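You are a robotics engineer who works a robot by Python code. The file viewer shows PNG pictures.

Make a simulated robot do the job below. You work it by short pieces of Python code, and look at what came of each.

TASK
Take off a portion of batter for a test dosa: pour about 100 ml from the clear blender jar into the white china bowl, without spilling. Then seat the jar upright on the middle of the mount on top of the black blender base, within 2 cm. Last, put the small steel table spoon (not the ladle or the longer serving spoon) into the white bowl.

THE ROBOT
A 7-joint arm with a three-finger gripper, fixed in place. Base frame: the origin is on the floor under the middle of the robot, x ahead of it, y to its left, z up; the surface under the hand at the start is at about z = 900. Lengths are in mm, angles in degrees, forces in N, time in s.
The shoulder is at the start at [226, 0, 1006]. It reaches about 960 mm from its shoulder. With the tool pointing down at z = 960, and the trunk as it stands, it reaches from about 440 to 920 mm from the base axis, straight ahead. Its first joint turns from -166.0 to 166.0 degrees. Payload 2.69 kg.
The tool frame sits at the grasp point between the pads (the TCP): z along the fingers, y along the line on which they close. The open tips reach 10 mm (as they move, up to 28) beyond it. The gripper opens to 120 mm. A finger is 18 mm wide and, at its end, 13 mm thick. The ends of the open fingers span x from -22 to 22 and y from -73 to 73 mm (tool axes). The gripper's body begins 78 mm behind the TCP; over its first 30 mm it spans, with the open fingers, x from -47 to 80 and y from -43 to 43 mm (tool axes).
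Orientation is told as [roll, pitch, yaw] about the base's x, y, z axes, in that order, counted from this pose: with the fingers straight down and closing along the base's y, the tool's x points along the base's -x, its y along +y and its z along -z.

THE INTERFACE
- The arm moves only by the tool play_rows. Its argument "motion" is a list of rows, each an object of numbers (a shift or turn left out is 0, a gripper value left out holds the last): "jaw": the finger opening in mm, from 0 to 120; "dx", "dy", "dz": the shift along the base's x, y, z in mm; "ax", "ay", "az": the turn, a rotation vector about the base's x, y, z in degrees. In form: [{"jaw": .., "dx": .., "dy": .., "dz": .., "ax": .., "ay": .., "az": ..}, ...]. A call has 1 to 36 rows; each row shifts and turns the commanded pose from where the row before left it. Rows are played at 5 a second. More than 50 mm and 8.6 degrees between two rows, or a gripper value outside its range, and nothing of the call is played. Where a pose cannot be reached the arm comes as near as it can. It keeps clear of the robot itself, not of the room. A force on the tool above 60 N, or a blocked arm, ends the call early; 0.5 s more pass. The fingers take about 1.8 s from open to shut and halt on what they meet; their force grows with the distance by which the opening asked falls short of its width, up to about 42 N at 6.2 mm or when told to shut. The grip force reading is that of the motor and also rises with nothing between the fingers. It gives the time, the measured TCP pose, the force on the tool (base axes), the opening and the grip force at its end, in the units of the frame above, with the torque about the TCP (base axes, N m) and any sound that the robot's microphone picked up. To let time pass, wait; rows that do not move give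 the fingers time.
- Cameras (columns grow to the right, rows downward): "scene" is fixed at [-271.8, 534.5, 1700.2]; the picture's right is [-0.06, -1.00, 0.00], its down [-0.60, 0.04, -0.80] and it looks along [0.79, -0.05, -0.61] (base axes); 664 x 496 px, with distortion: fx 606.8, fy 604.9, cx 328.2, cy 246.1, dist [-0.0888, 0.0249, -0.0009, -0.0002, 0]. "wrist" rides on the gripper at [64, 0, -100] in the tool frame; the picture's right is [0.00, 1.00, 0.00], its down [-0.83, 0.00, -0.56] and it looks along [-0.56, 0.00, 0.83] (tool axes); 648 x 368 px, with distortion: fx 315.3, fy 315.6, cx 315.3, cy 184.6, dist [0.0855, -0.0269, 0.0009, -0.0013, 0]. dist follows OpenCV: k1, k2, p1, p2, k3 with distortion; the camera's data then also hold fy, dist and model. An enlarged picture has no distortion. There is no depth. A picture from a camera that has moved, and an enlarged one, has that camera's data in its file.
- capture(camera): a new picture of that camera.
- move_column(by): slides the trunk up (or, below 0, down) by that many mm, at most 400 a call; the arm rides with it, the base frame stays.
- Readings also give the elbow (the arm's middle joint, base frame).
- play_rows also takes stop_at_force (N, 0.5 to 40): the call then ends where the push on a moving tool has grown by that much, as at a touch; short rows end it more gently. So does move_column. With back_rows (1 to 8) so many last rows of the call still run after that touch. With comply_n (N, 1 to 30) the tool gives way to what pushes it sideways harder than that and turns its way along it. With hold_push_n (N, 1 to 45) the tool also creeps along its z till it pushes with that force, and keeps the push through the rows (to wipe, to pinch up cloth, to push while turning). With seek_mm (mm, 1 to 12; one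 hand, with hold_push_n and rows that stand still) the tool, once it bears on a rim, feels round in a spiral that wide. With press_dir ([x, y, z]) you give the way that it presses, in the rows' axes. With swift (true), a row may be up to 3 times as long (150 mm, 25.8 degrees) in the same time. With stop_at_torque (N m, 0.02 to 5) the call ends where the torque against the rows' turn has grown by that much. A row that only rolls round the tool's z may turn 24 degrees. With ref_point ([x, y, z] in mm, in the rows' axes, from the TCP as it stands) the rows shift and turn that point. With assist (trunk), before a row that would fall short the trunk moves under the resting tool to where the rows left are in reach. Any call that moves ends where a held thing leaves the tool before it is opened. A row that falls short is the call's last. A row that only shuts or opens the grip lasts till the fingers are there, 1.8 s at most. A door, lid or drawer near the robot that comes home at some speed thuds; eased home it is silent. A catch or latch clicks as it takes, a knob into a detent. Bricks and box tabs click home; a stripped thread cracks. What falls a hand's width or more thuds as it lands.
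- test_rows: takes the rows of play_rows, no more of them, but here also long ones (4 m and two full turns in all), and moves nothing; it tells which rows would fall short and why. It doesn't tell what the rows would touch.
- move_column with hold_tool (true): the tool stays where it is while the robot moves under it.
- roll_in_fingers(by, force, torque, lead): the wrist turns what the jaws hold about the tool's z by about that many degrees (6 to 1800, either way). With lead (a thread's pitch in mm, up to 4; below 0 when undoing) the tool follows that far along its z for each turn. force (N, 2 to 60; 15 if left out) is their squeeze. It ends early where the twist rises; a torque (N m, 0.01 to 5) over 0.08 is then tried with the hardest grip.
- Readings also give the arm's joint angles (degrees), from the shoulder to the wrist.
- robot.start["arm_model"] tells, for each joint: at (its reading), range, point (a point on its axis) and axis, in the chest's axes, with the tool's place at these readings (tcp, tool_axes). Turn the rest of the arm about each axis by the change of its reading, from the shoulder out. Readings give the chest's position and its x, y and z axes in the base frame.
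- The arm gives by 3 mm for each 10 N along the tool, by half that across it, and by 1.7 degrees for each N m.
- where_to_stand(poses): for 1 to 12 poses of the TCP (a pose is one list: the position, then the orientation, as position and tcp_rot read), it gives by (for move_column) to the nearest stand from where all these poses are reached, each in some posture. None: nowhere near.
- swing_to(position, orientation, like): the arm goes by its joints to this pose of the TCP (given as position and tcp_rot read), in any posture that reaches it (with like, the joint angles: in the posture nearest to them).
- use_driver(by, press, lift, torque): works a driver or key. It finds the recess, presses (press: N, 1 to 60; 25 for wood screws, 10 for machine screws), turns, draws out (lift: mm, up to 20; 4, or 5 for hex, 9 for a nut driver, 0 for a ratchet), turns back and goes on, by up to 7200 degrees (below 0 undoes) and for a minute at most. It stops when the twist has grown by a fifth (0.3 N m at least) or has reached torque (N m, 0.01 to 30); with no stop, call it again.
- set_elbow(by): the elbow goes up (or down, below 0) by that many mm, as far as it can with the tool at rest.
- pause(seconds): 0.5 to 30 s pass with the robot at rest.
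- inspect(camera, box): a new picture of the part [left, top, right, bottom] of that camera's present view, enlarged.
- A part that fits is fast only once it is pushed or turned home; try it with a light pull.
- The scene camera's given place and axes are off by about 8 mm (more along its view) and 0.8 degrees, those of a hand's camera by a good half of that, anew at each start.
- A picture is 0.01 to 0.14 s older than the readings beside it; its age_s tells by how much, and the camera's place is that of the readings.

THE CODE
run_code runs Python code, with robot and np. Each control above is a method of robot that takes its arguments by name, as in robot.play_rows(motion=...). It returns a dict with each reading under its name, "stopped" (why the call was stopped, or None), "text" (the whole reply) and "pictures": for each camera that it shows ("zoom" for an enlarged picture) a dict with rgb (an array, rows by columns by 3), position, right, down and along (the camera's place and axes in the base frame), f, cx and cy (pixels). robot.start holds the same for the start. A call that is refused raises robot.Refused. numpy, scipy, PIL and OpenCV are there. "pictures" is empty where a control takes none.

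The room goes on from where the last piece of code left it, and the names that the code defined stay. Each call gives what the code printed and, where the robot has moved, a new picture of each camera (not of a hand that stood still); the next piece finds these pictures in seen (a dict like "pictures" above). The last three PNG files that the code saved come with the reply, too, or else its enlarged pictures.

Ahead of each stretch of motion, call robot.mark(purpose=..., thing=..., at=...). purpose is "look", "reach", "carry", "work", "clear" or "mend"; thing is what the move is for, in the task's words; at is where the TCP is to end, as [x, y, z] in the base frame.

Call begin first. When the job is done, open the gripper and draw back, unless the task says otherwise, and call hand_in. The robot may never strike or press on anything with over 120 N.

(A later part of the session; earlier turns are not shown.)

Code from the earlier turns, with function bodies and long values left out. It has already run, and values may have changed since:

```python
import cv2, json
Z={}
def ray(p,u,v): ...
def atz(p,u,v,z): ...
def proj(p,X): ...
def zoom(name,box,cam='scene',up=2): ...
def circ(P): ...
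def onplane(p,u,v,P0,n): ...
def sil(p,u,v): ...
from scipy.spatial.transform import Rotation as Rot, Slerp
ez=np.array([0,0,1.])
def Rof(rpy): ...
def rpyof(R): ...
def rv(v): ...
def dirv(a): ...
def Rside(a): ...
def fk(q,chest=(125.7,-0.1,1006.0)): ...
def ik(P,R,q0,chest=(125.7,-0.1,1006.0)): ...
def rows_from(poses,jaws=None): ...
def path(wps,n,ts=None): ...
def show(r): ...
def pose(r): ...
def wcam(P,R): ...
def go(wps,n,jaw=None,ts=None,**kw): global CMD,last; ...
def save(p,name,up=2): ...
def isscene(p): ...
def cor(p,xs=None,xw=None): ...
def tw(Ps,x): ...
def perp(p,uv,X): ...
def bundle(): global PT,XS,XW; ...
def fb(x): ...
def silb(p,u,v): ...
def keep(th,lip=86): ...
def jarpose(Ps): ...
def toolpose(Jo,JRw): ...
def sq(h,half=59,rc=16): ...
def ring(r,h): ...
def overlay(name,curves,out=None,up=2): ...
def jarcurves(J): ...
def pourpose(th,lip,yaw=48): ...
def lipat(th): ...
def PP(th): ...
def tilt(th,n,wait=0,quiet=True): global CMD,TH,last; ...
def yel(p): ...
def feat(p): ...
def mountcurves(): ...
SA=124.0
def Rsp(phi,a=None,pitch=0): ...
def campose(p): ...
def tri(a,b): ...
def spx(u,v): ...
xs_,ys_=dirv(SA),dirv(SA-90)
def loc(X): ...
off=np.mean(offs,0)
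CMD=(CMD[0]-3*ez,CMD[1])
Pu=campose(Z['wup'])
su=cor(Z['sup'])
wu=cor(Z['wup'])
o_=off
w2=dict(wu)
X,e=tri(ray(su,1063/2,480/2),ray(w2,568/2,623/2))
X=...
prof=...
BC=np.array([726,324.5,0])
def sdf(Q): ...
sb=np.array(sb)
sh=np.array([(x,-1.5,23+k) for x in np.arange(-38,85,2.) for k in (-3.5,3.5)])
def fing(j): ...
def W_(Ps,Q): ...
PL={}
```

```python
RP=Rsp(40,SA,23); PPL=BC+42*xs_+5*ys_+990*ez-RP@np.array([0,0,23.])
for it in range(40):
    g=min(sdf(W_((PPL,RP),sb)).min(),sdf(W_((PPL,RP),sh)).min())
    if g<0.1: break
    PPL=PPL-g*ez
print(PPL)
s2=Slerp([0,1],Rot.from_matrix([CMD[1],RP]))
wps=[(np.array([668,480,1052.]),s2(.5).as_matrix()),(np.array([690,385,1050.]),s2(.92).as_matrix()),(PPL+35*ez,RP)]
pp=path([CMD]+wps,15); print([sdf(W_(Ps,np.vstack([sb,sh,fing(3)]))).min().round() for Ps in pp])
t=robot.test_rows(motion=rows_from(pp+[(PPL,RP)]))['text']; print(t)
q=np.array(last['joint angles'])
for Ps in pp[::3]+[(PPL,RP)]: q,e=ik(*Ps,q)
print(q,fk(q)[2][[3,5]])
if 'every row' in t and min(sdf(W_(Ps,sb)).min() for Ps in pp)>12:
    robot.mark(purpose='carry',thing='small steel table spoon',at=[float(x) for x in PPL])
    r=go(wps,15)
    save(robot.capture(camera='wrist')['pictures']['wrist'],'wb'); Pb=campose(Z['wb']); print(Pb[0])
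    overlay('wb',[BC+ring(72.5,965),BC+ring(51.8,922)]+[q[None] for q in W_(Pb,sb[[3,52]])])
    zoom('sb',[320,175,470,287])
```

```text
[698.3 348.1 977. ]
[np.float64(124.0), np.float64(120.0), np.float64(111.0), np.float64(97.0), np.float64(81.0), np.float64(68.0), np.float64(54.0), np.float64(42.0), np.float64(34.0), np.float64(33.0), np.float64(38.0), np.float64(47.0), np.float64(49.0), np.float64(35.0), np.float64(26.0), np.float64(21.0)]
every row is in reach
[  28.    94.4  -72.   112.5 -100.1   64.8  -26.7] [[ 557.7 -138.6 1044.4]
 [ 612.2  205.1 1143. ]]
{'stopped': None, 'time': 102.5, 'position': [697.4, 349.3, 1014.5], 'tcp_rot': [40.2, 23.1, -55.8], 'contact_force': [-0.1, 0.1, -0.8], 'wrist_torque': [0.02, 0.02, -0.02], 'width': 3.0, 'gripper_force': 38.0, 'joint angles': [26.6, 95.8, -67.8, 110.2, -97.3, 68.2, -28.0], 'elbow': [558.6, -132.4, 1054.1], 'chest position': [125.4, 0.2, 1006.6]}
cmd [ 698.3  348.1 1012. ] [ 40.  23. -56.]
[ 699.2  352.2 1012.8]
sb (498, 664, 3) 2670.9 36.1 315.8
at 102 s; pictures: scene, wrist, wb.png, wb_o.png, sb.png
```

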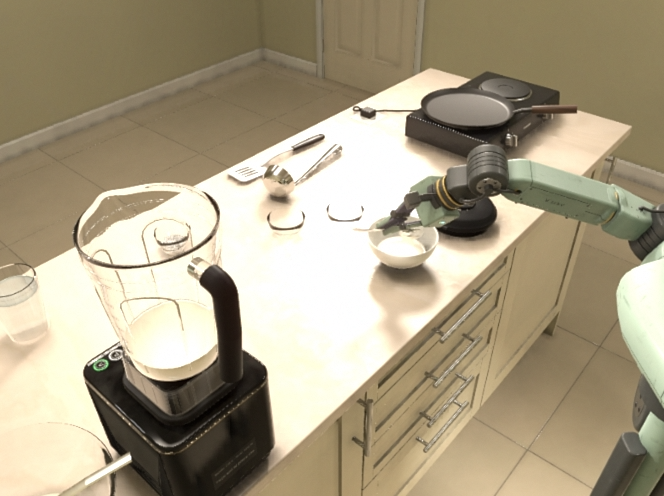

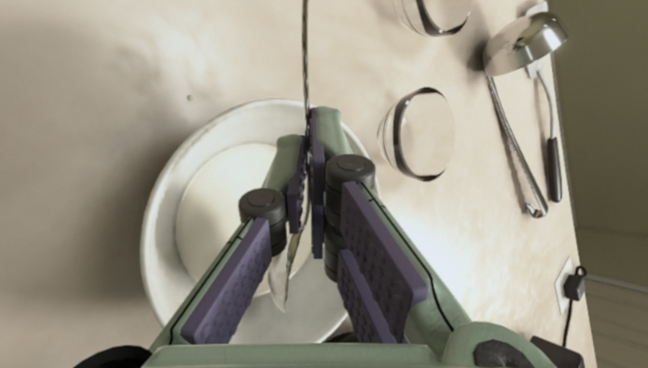

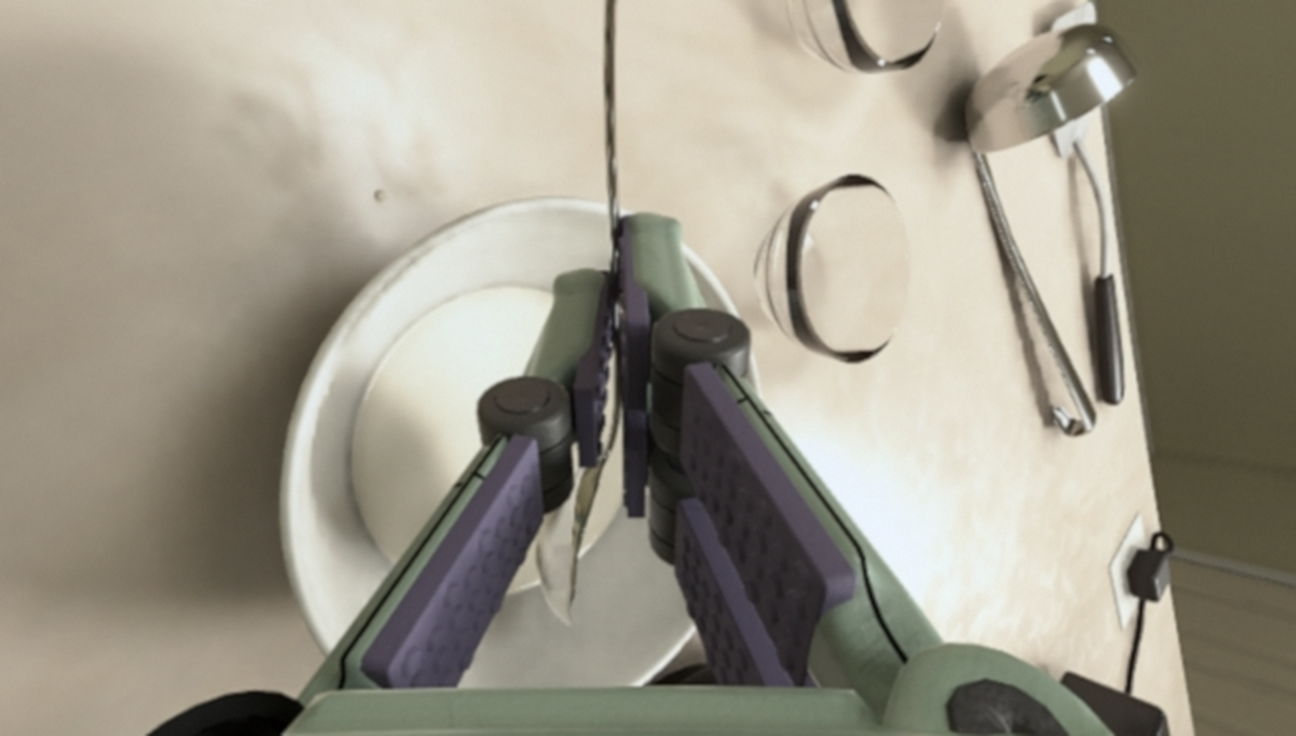

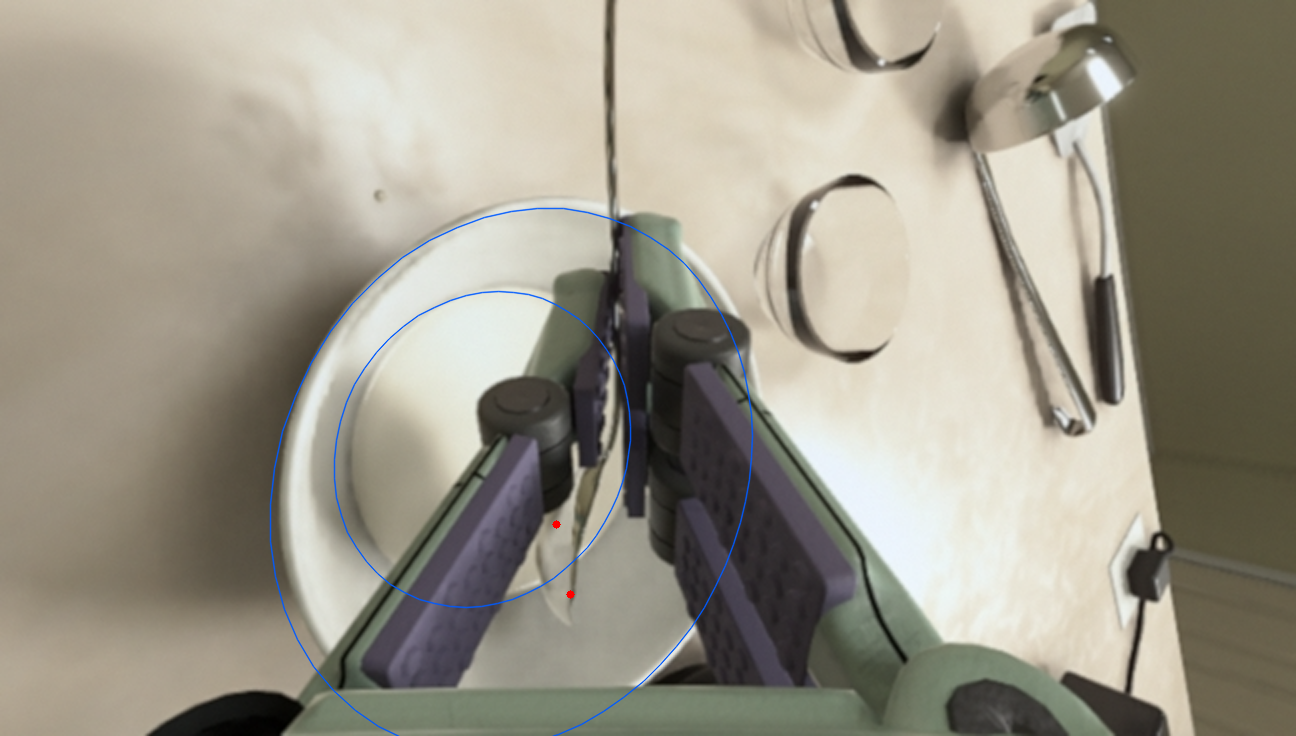

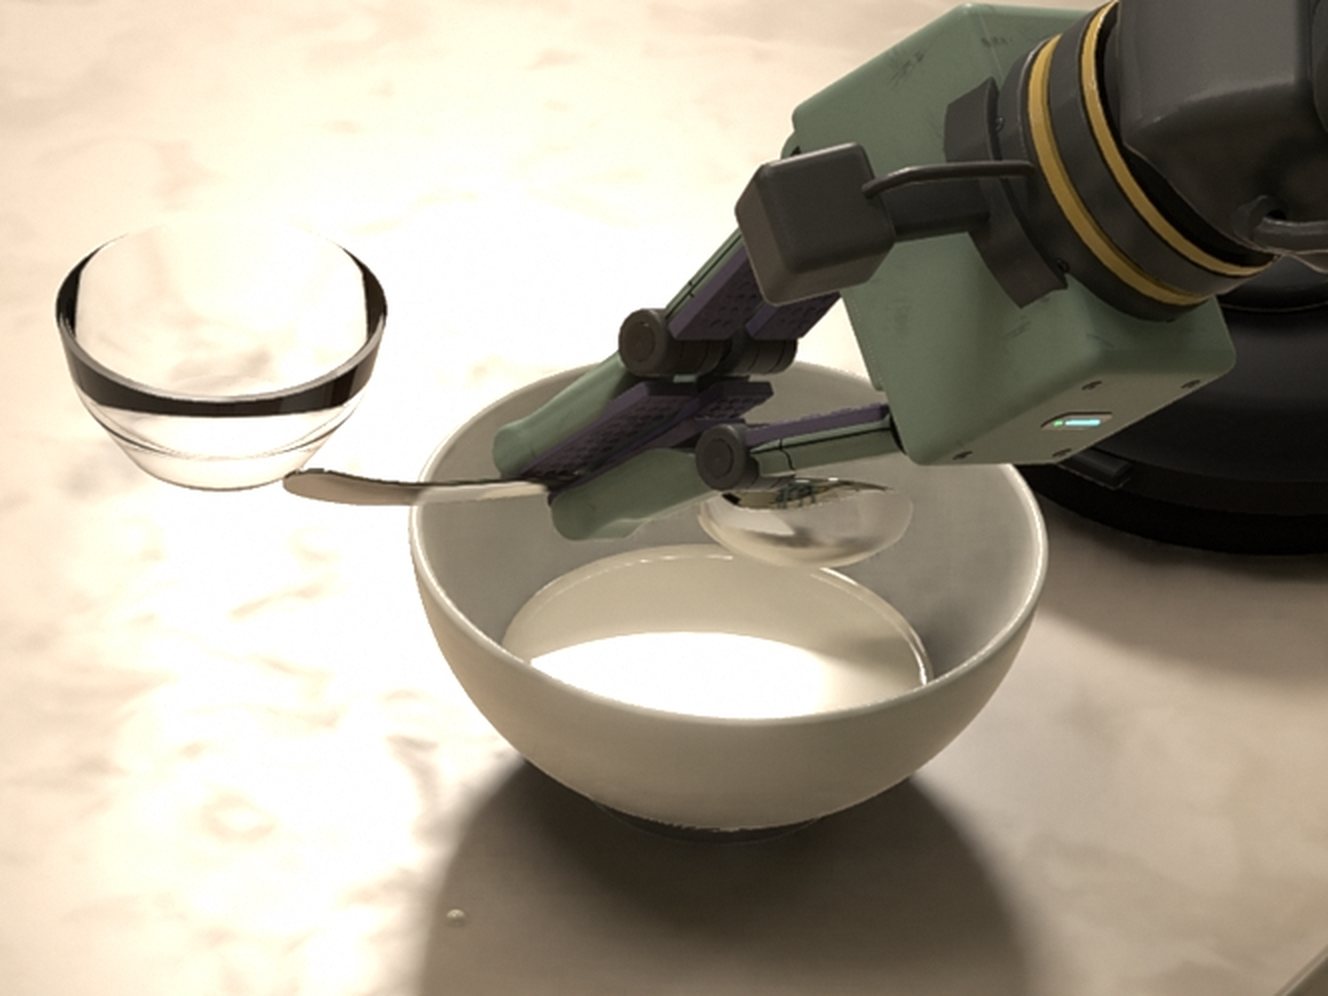

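```python
r=go([(CMD[0]-38*ez+2*xs_+1.5*ys_,RP)],10,stop_at_force=2)
save(robot.capture(camera='wrist')['pictures']['wrist'],'wb2'); print(campose(Z['wb2'])[0])
zoom('sb2',[320,175,470,287])
```

```text
{'stopped': 'stopped in row 10: the held thing left the tool; the commanded pose is now the measured one', 'time': 105.0, 'position': [696.4, 351.7, 976.8], 'tcp_rot': [40.2, 23.1, -55.8], 'contact_force': [-0.7, -0.6, -0.9], 'wrist_torque': [0.03, 0.01, 0.04], 'width': 0.0, 'gripper_force': 34.5, 'joint angles': [27.3, 93.1, -71.4, 112.8, -101.4, 65.7, -26.5], 'elbow': [558.8, -138.0, 1037.7], 'chest position': [125.4, 0.1, 1006.6]}
cmd [696.4 351.7 976.8] [ 40.2  23.1 -55.8]
[697.9 352.7 974.9]
sb2 (498, 664, 3) 2670.9 36.1 315.8
at 105 s; pictures: scene, wrist, wb2.png, sb2.png
```

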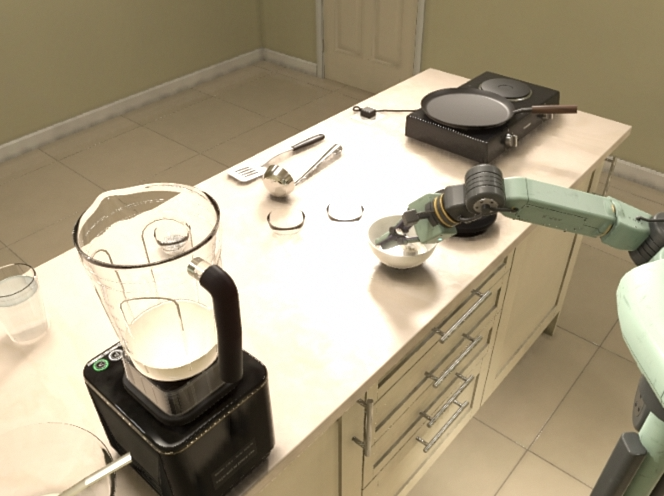

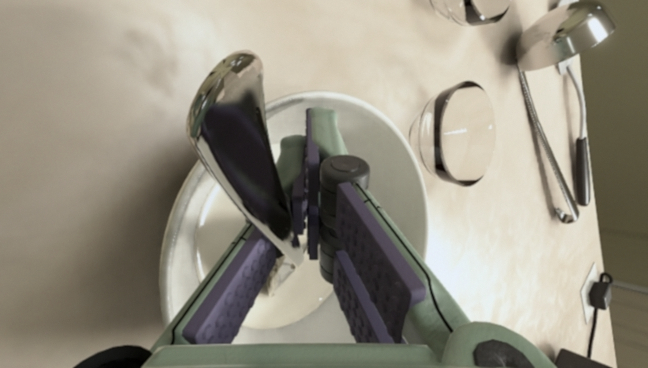

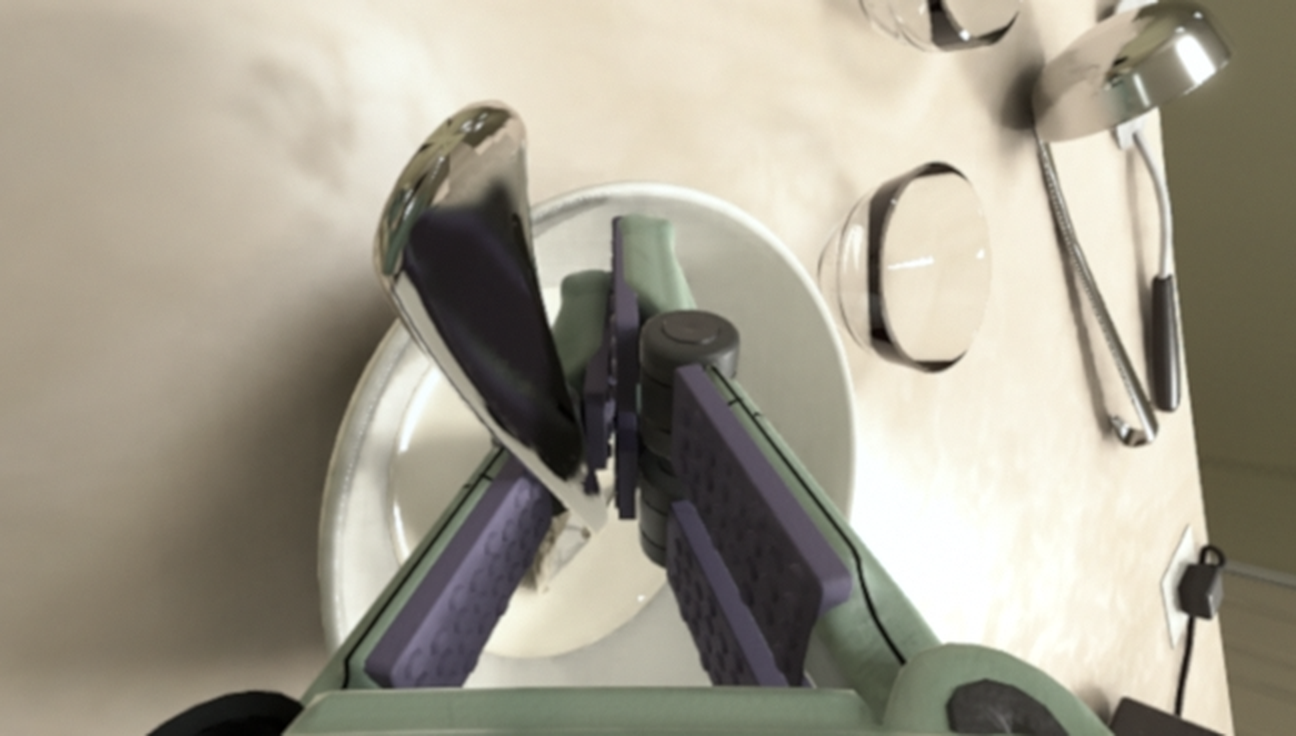

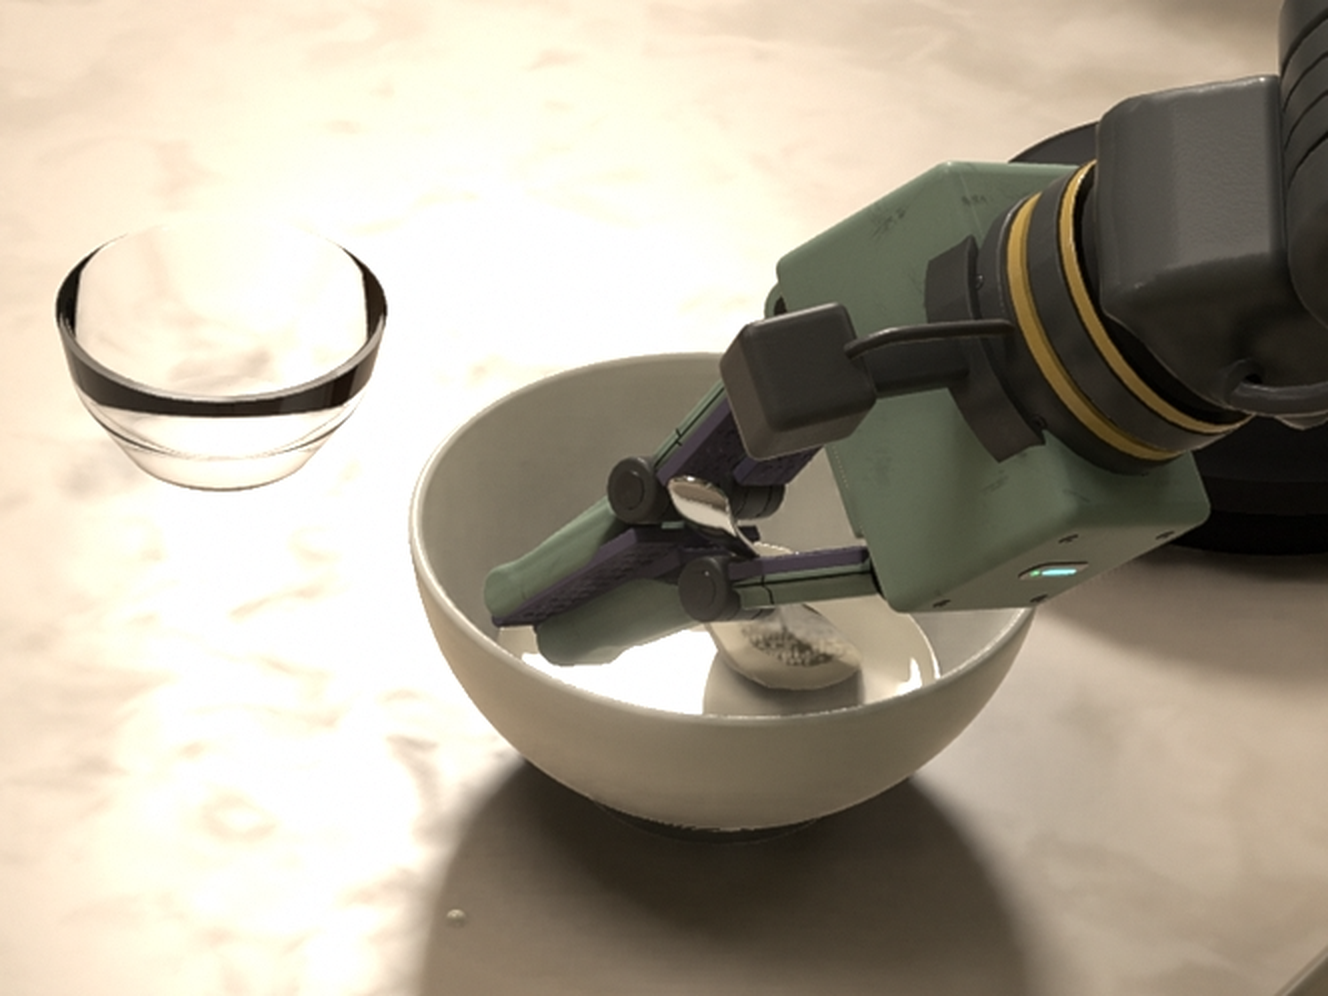

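```python
save(robot.capture(camera='wrist')['pictures']['wrist'],'wb3'); Pc=campose(Z['wb3'])
s_=cor(Z['sb2']); w_=cor(Z['wb3'])
o2=-perp(s_,(497,622),tw(Pc,(22,0,24))); print(o2)
w2=dict(w_); w2['position']=w_['position']+o2
for nm,a_,b_ in [('end',(690,484),(445,150)),('neck',(735,598),(596,520)),('tip',(835,683),(542,590))]:
    X,e=tri(ray(s_,a_[0]/2,a_[1]/2),ray(w2,b_[0]/2,b_[1]/2)); print(nm,X,round(e,1),'tool',Pc[1].T@(X-o2-Pc[0]))
for z in (910,916,922): print(z,[atz(s_,u/2,v/2,z) for u,v in [(800,688),(858,668),(745,675)]])
zoom('sb3',[355,195,467,279]); zoom('wz4',[160,30,440,340],'wrist')
```

```text
[-1.6 -1.7 -1.7]
end [ 633.1  352.  1045.5] 2.1 tool [ 61.7  -5.8 -73.5]
neck [714.2 320.2 953.2] 6.6 tool [-40.5  -4.8   1.8]
tip [725.4 292.4 918.9] 5.9 tool [-80.9 -22.5  13.1]
910 [array([734. , 301.5, 910. ]), array([740.8, 286.2, 910. ]), array([739.9, 313.9, 910. ])]
916 [array([726.4, 303.3, 916. ]), array([733.2, 288. , 916. ]), array([732.3, 315.6, 916. ])]
922 [array([718.9, 305. , 922. ]), array([725.6, 289.9, 922. ]), array([724.7, 317.2, 922. ])]
sb3 (498, 664, 3) 3568.8 -157.4 302.8
wz4 (372, 648, 3) 386.0 341.5 185.7
at 105 s; pictures: wb3.png, sb3.png, wz4.png
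```

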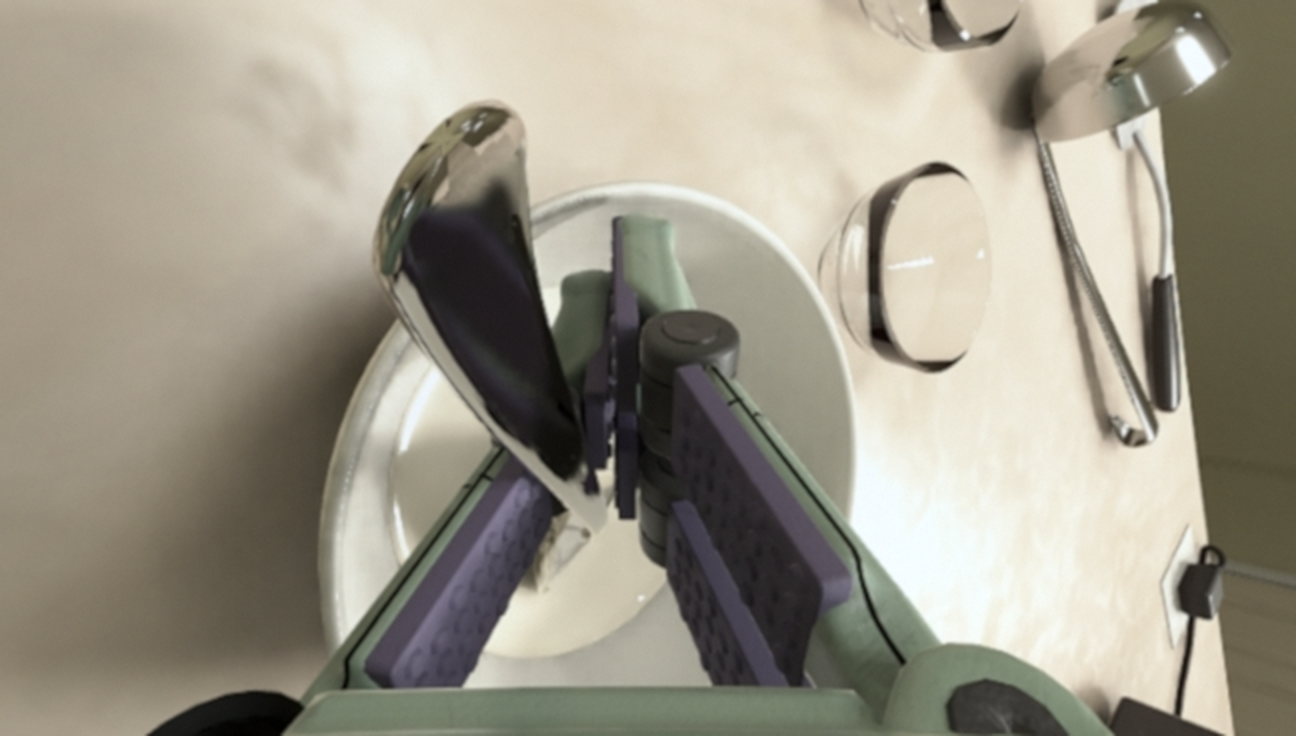

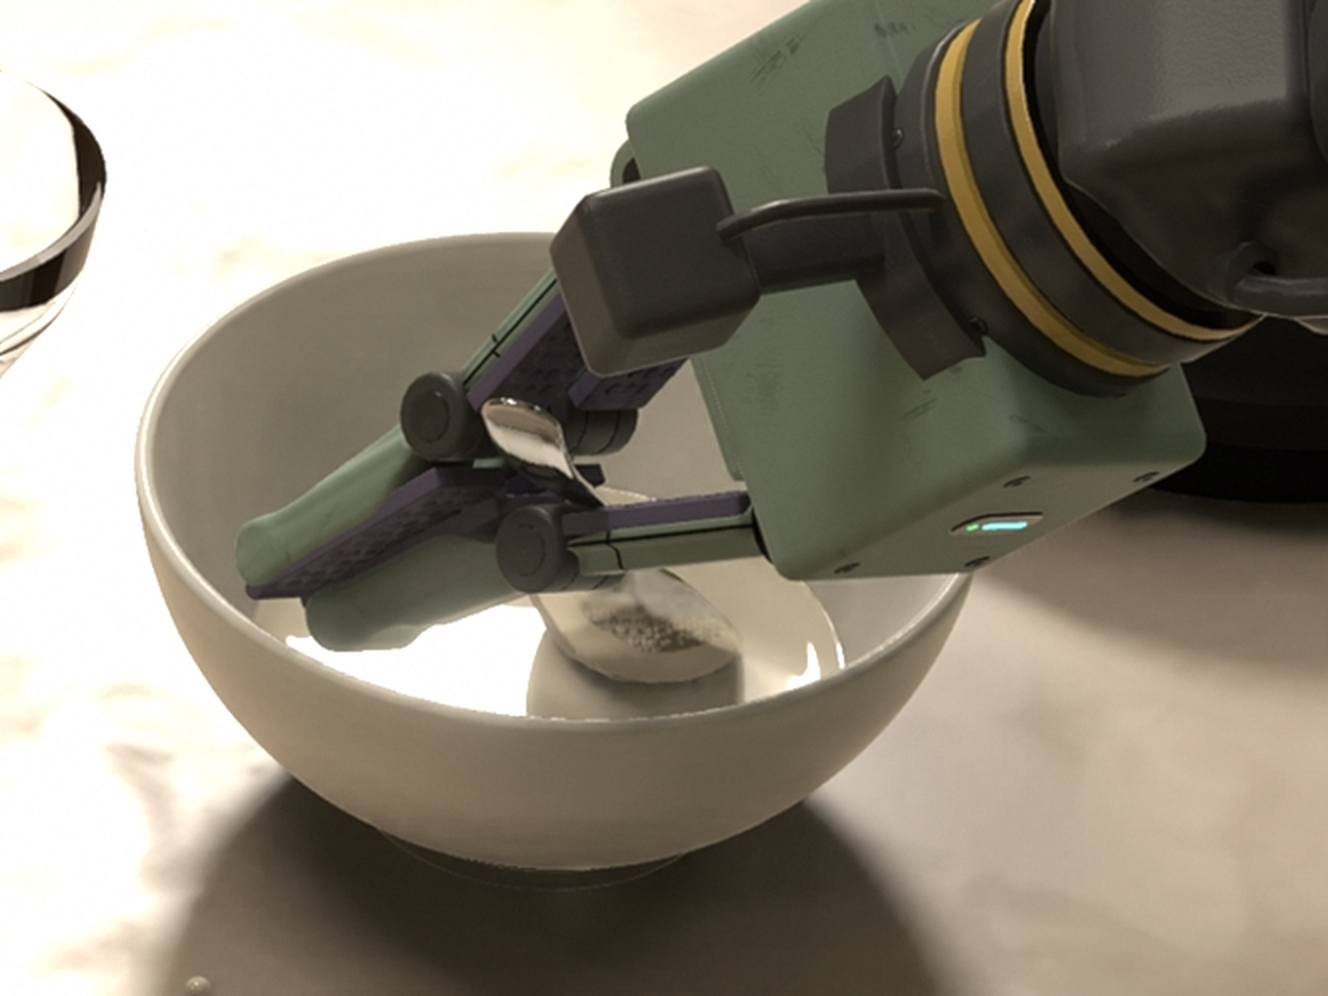

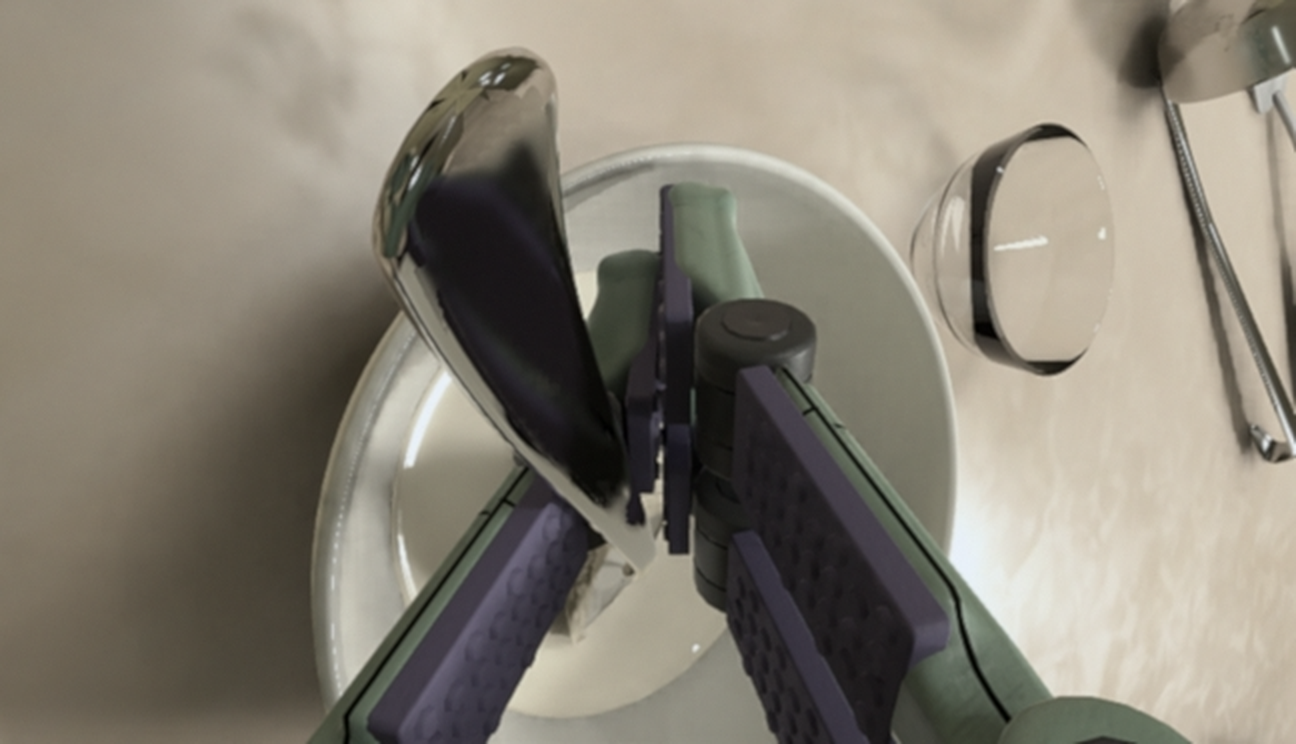

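```python
TP=np.array([738,294,908.]); Lt=np.array([0,-6,-26.]); RC_=CMD[1]
def Lpose(d,az,el): return (TP+d*(np.cos(np.radians(el))*dirv(az)+np.sin(np.radians(el))*ez)-RC_@Lt,RC_)
v=tw(CMD,Lt)-TP; print(np.linalg.norm(v),np.degrees(np.arctan2(v[1],v[0])),np.degrees(np.arcsin(v[2]/np.linalg.norm(v))))
body=np.array([(x,y,z) for x in (-28,-14,0,14,28) for y in (-43,-20,0) for z in (-72,-90,-110)]+[(-47,y,-85) for y in (-15,15)]+[(x,-22-k*.35,-20-k) for x in (-9,9) for k in (0,12,25,37,50)])
w1_=[Lpose(97,136,62),Lpose(120,128,64),Lpose(146,123,60)]
w2_=[Lpose(148,121,45),Lpose(148,120,32)]
pp=path([CMD]+w1_+w2_,24); print([int(sdf(W_(Ps,np.vstack([fing(0),body]))).min()) for Ps in pp], sdf(W_(pp[-1],fing(44))).min())
if min(sdf(W_(Ps,np.vstack([fing(0),body]))).min() for Ps in pp)>3:
    robot.mark(purpose='mend',thing='small steel table spoon',at=[float(x) for x in w2_[-1][0]])
    r=go(w1_,11)
    save(robot.capture(camera='wrist')['pictures']['wrist'],'wb4')
    zoom('sb4',[320,175,470,287])
```

```text
108.26368776520897 143.9981066170269 50.47113641253798
[4, 5, 7, 11, 15, 18, 19, 20, 25, 25, 27, 29, 30, 27, 21, 15, 11, 7, 6, 6, 6, 8, 11, 13, 13] 16.05532332412709
{'stopped': None, 'time': 108.1, 'position': [712.5, 373.3, 1019.0], 'tcp_rot': [40.2, 23.1, -55.8], 'contact_force': [-0.3, -0.4, -0.6], 'wrist_torque': [-0.01, 0.0, 0.0], 'width': 0.0, 'gripper_force': 36.0, 'joint angles': [22.8, 97.1, -68.8, 105.1, -97.3, 67.5, -29.1], 'elbow': [564.8, -110.2, 1061.5], 'chest position': [125.5, 0.1, 1006.6]}
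cmd [ 712.4  372.4 1019.7] [ 40.2  23.1 -55.8]
sb4 (498, 664, 3) 2670.9 36.1 315.8
at 109 s; pictures: scene, wrist, wb4.png, sb4.png
```

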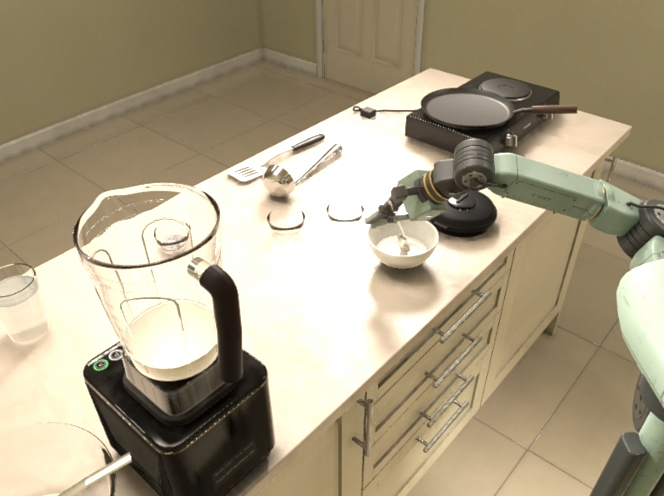

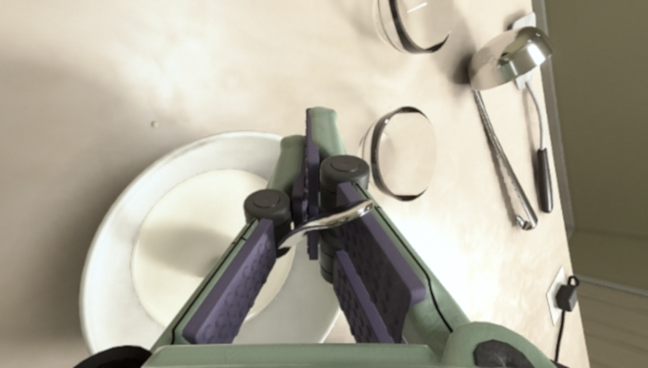

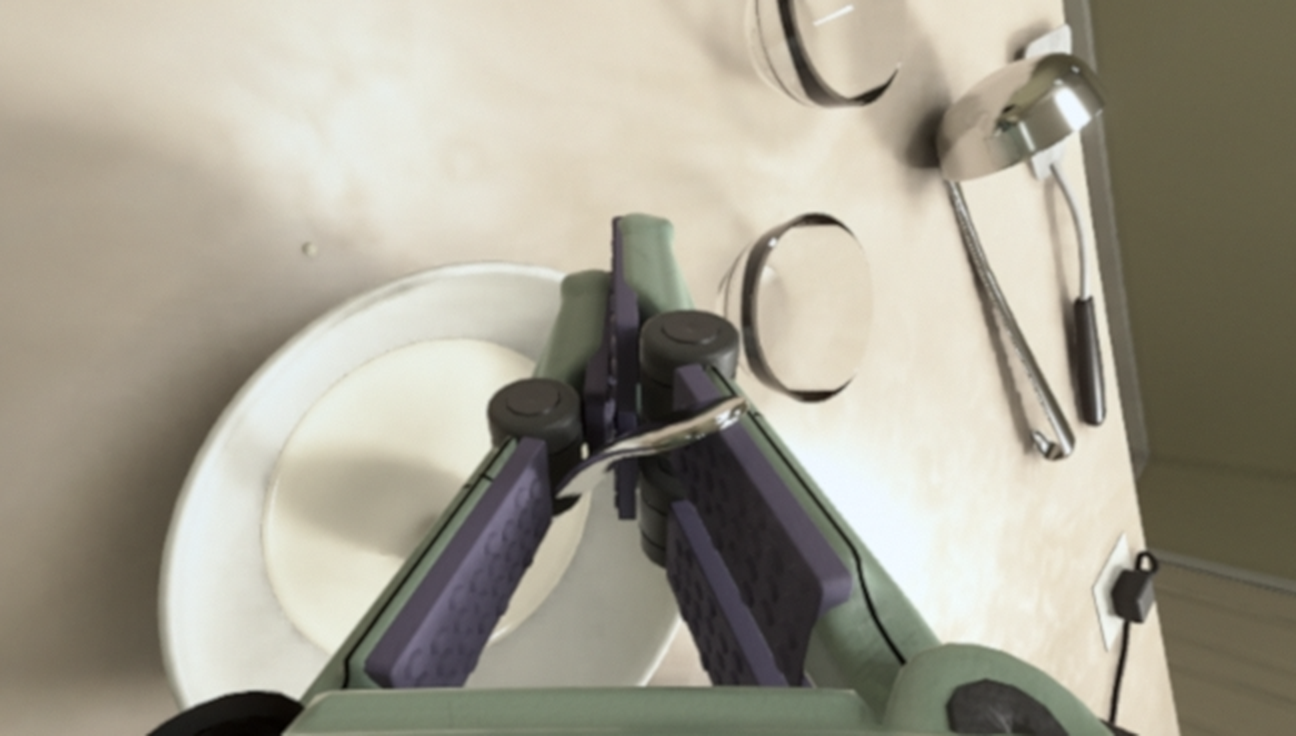

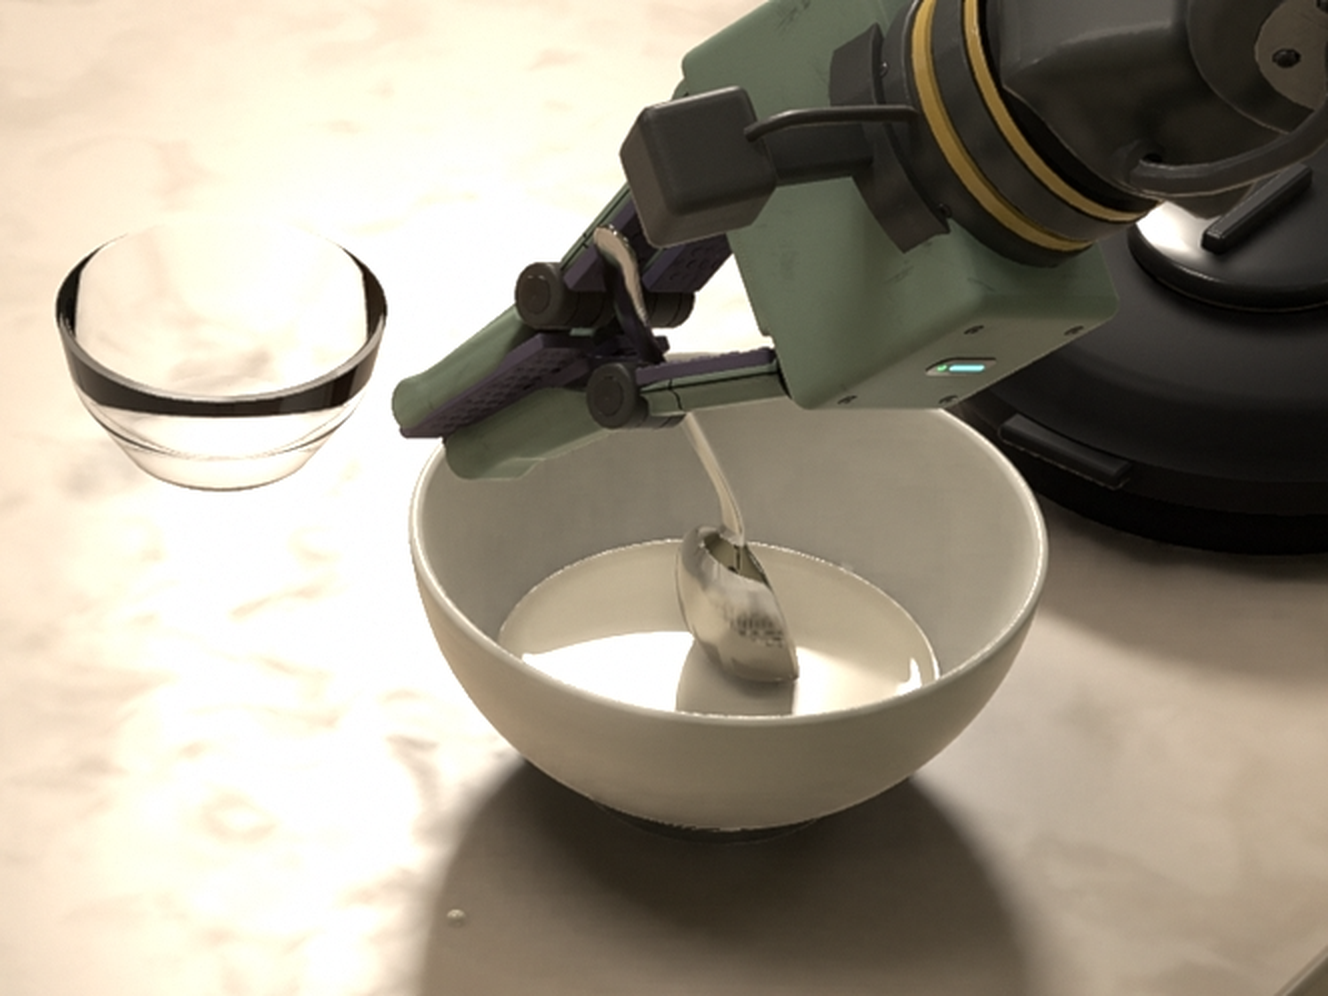

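```python
print(atz(cor(Z['sb4']),768/2,674/2,923))
w2_=[Lpose(147,121,45),Lpose(147,119,34),Lpose(147,118,27.5)]
pp=path([CMD]+w2_,11); c=[int(sdf(W_(Ps,np.vstack([fing(0),body]))).min()) for Ps in pp]; print(c, sdf(W_(pp[-1],fing(44))).min(),tw(pp[-1],Lt))
if min(c)>=4:
    r=go(w2_,11,stop_at_force=3)
    save(robot.capture(camera='wrist')['pictures']['wrist'],'wb5')
    zoom('sb5',[310,185,460,297])
```

```text
[723.5 312.  923. ]
[29, 27, 22, 14, 10, 5, 6, 5, 9, 15, 16, 15] 22.230518252693365 [676.8 409.1 975.9]
{'stopped': None, 'time': 112.8, 'position': [690.6, 425.1, 959.1], 'tcp_rot': [40.2, 23.1, -55.8], 'contact_force': [-0.6, 0.4, -0.2], 'wrist_torque': [-0.02, -0.02, -0.02], 'width': 0.0, 'gripper_force': 34.0, 'joint angles': [16.7, 94.8, -76.1, 106.6, -106.4, 63.7, -20.8], 'elbow': [580.1, -69.8, 1046.4], 'chest position': [125.4, 0.2, 1006.6]}
cmd [690.9 426.3 961.2] [ 40.2  23.1 -55.8]
sb5 (498, 664, 3) 2674.0 80.3 271.5
at 113 s; pictures: scene, wrist, wb5.png, sb5.png
```

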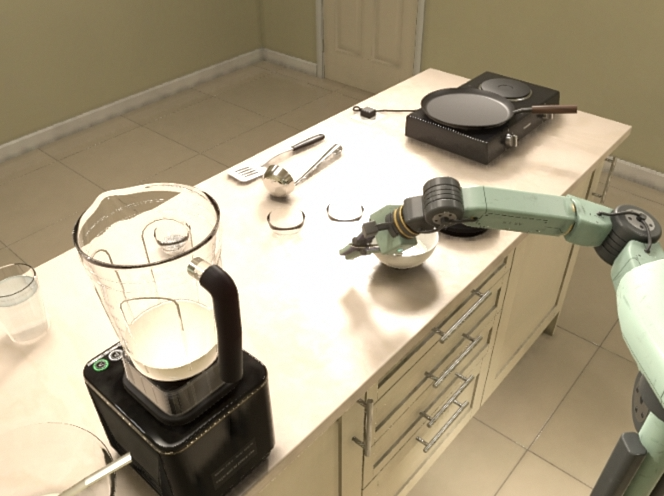

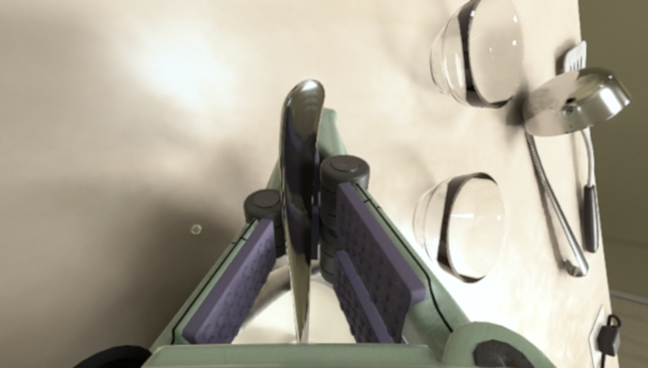

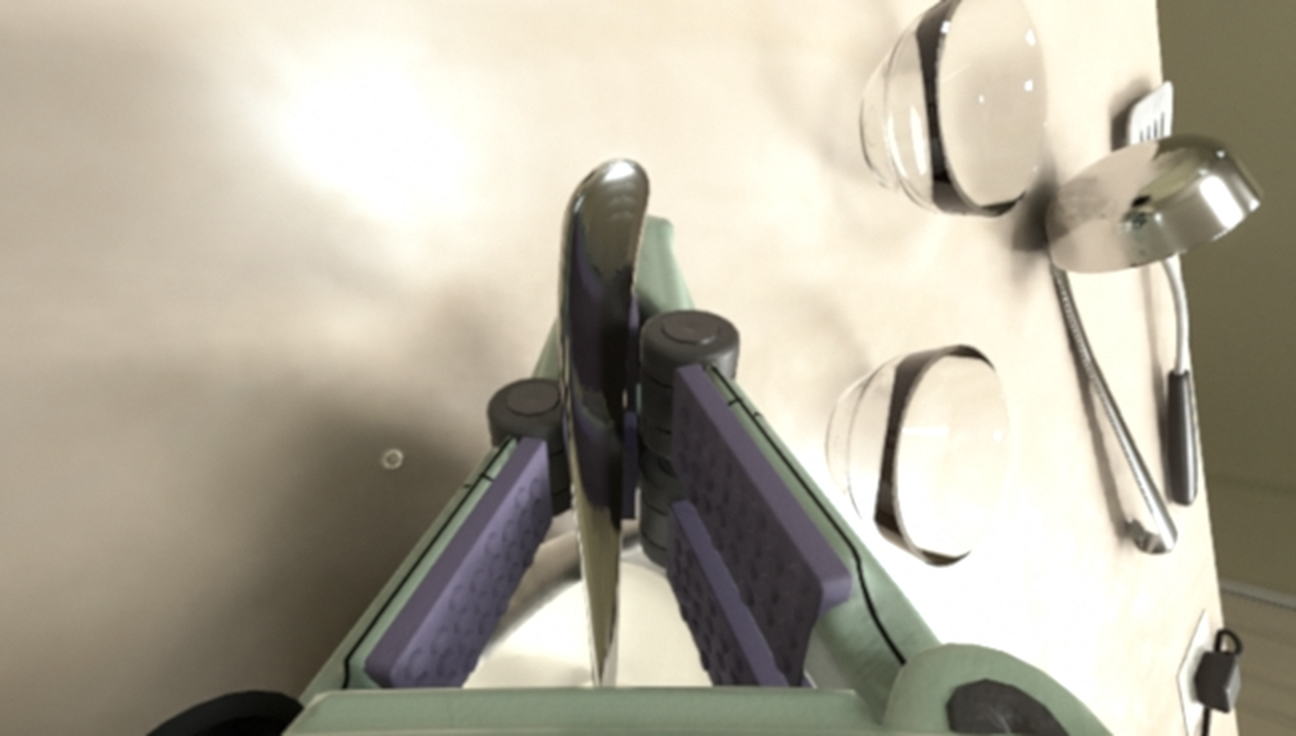

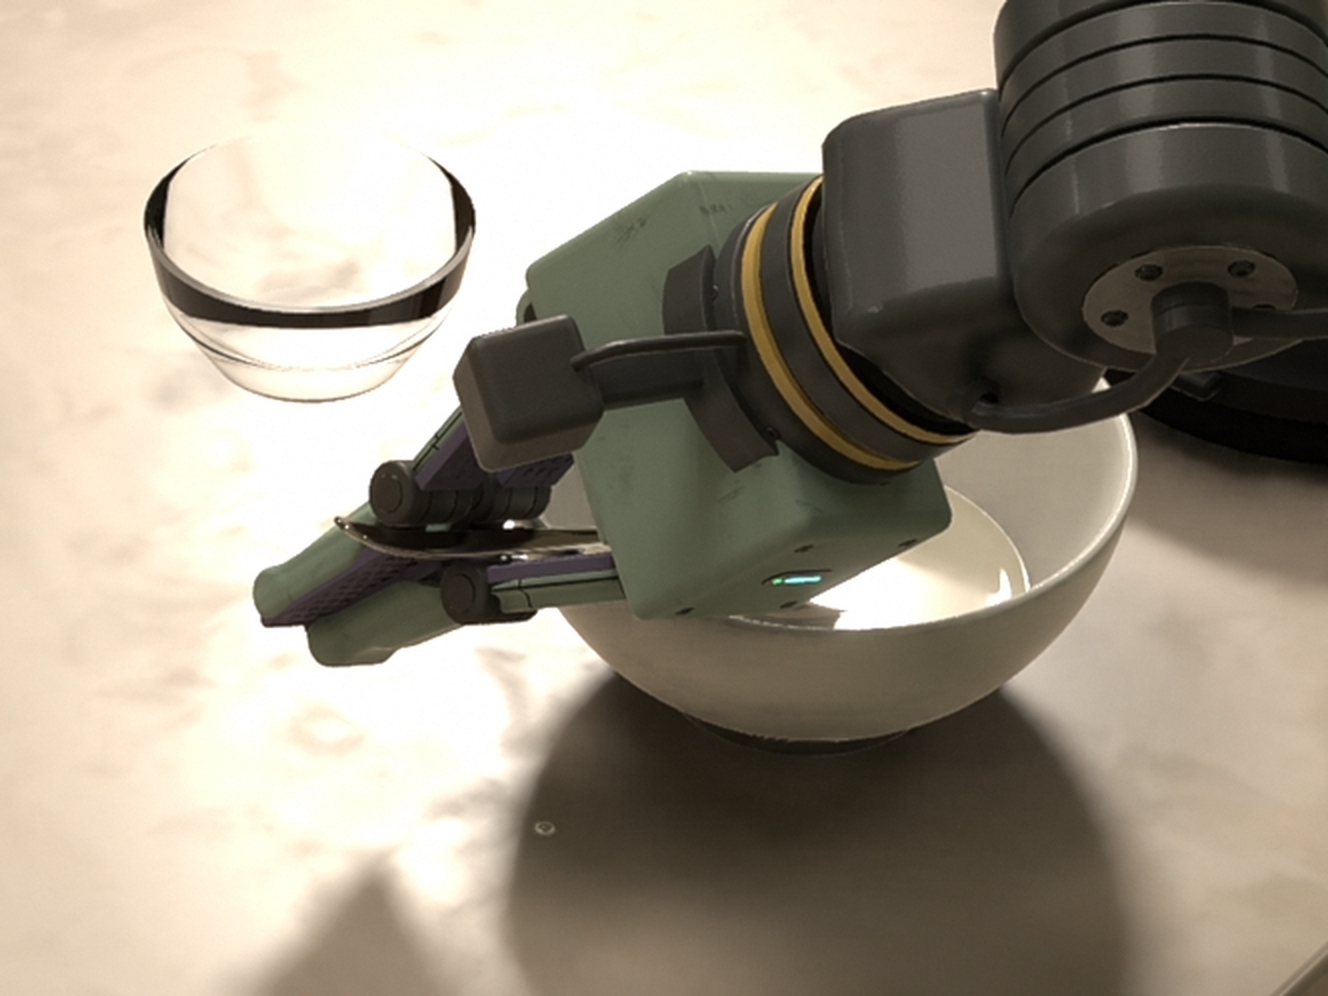

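```python
robot.mark(purpose='clear',thing='small steel table spoon',at=[float(x) for x in CMD[0]+85*CMD[1][:,0]])
r=robot.play_rows(motion=[{'jaw':j} for j in (14,26,38,50)]); show(r)
save(robot.capture(camera='wrist')['pictures']['wrist'],'wb6')
zoom('sb6',[310,185,460,297])
```

```text
{'stopped': None, 'time': 115.2, 'position': [690.9, 425.6, 962.1], 'tcp_rot': [40.2, 23.1, -55.8], 'contact_force': [-0.3, 0.3, 0.2], 'wrist_torque': [-0.01, -0.02, -0.02], 'width': 50.2, 'gripper_force': 0.0, 'joint angles': [16.7, 94.9, -76.0, 106.6, -106.3, 63.7, -20.8], 'elbow': [580.1, -69.8, 1046.4], 'chest position': [125.4, 0.1, 1006.6]}
sb6 (498, 664, 3) 2674.0 80.3 271.5
at 115 s; pictures: scene, wrist, wb6.png, sb6.png
```

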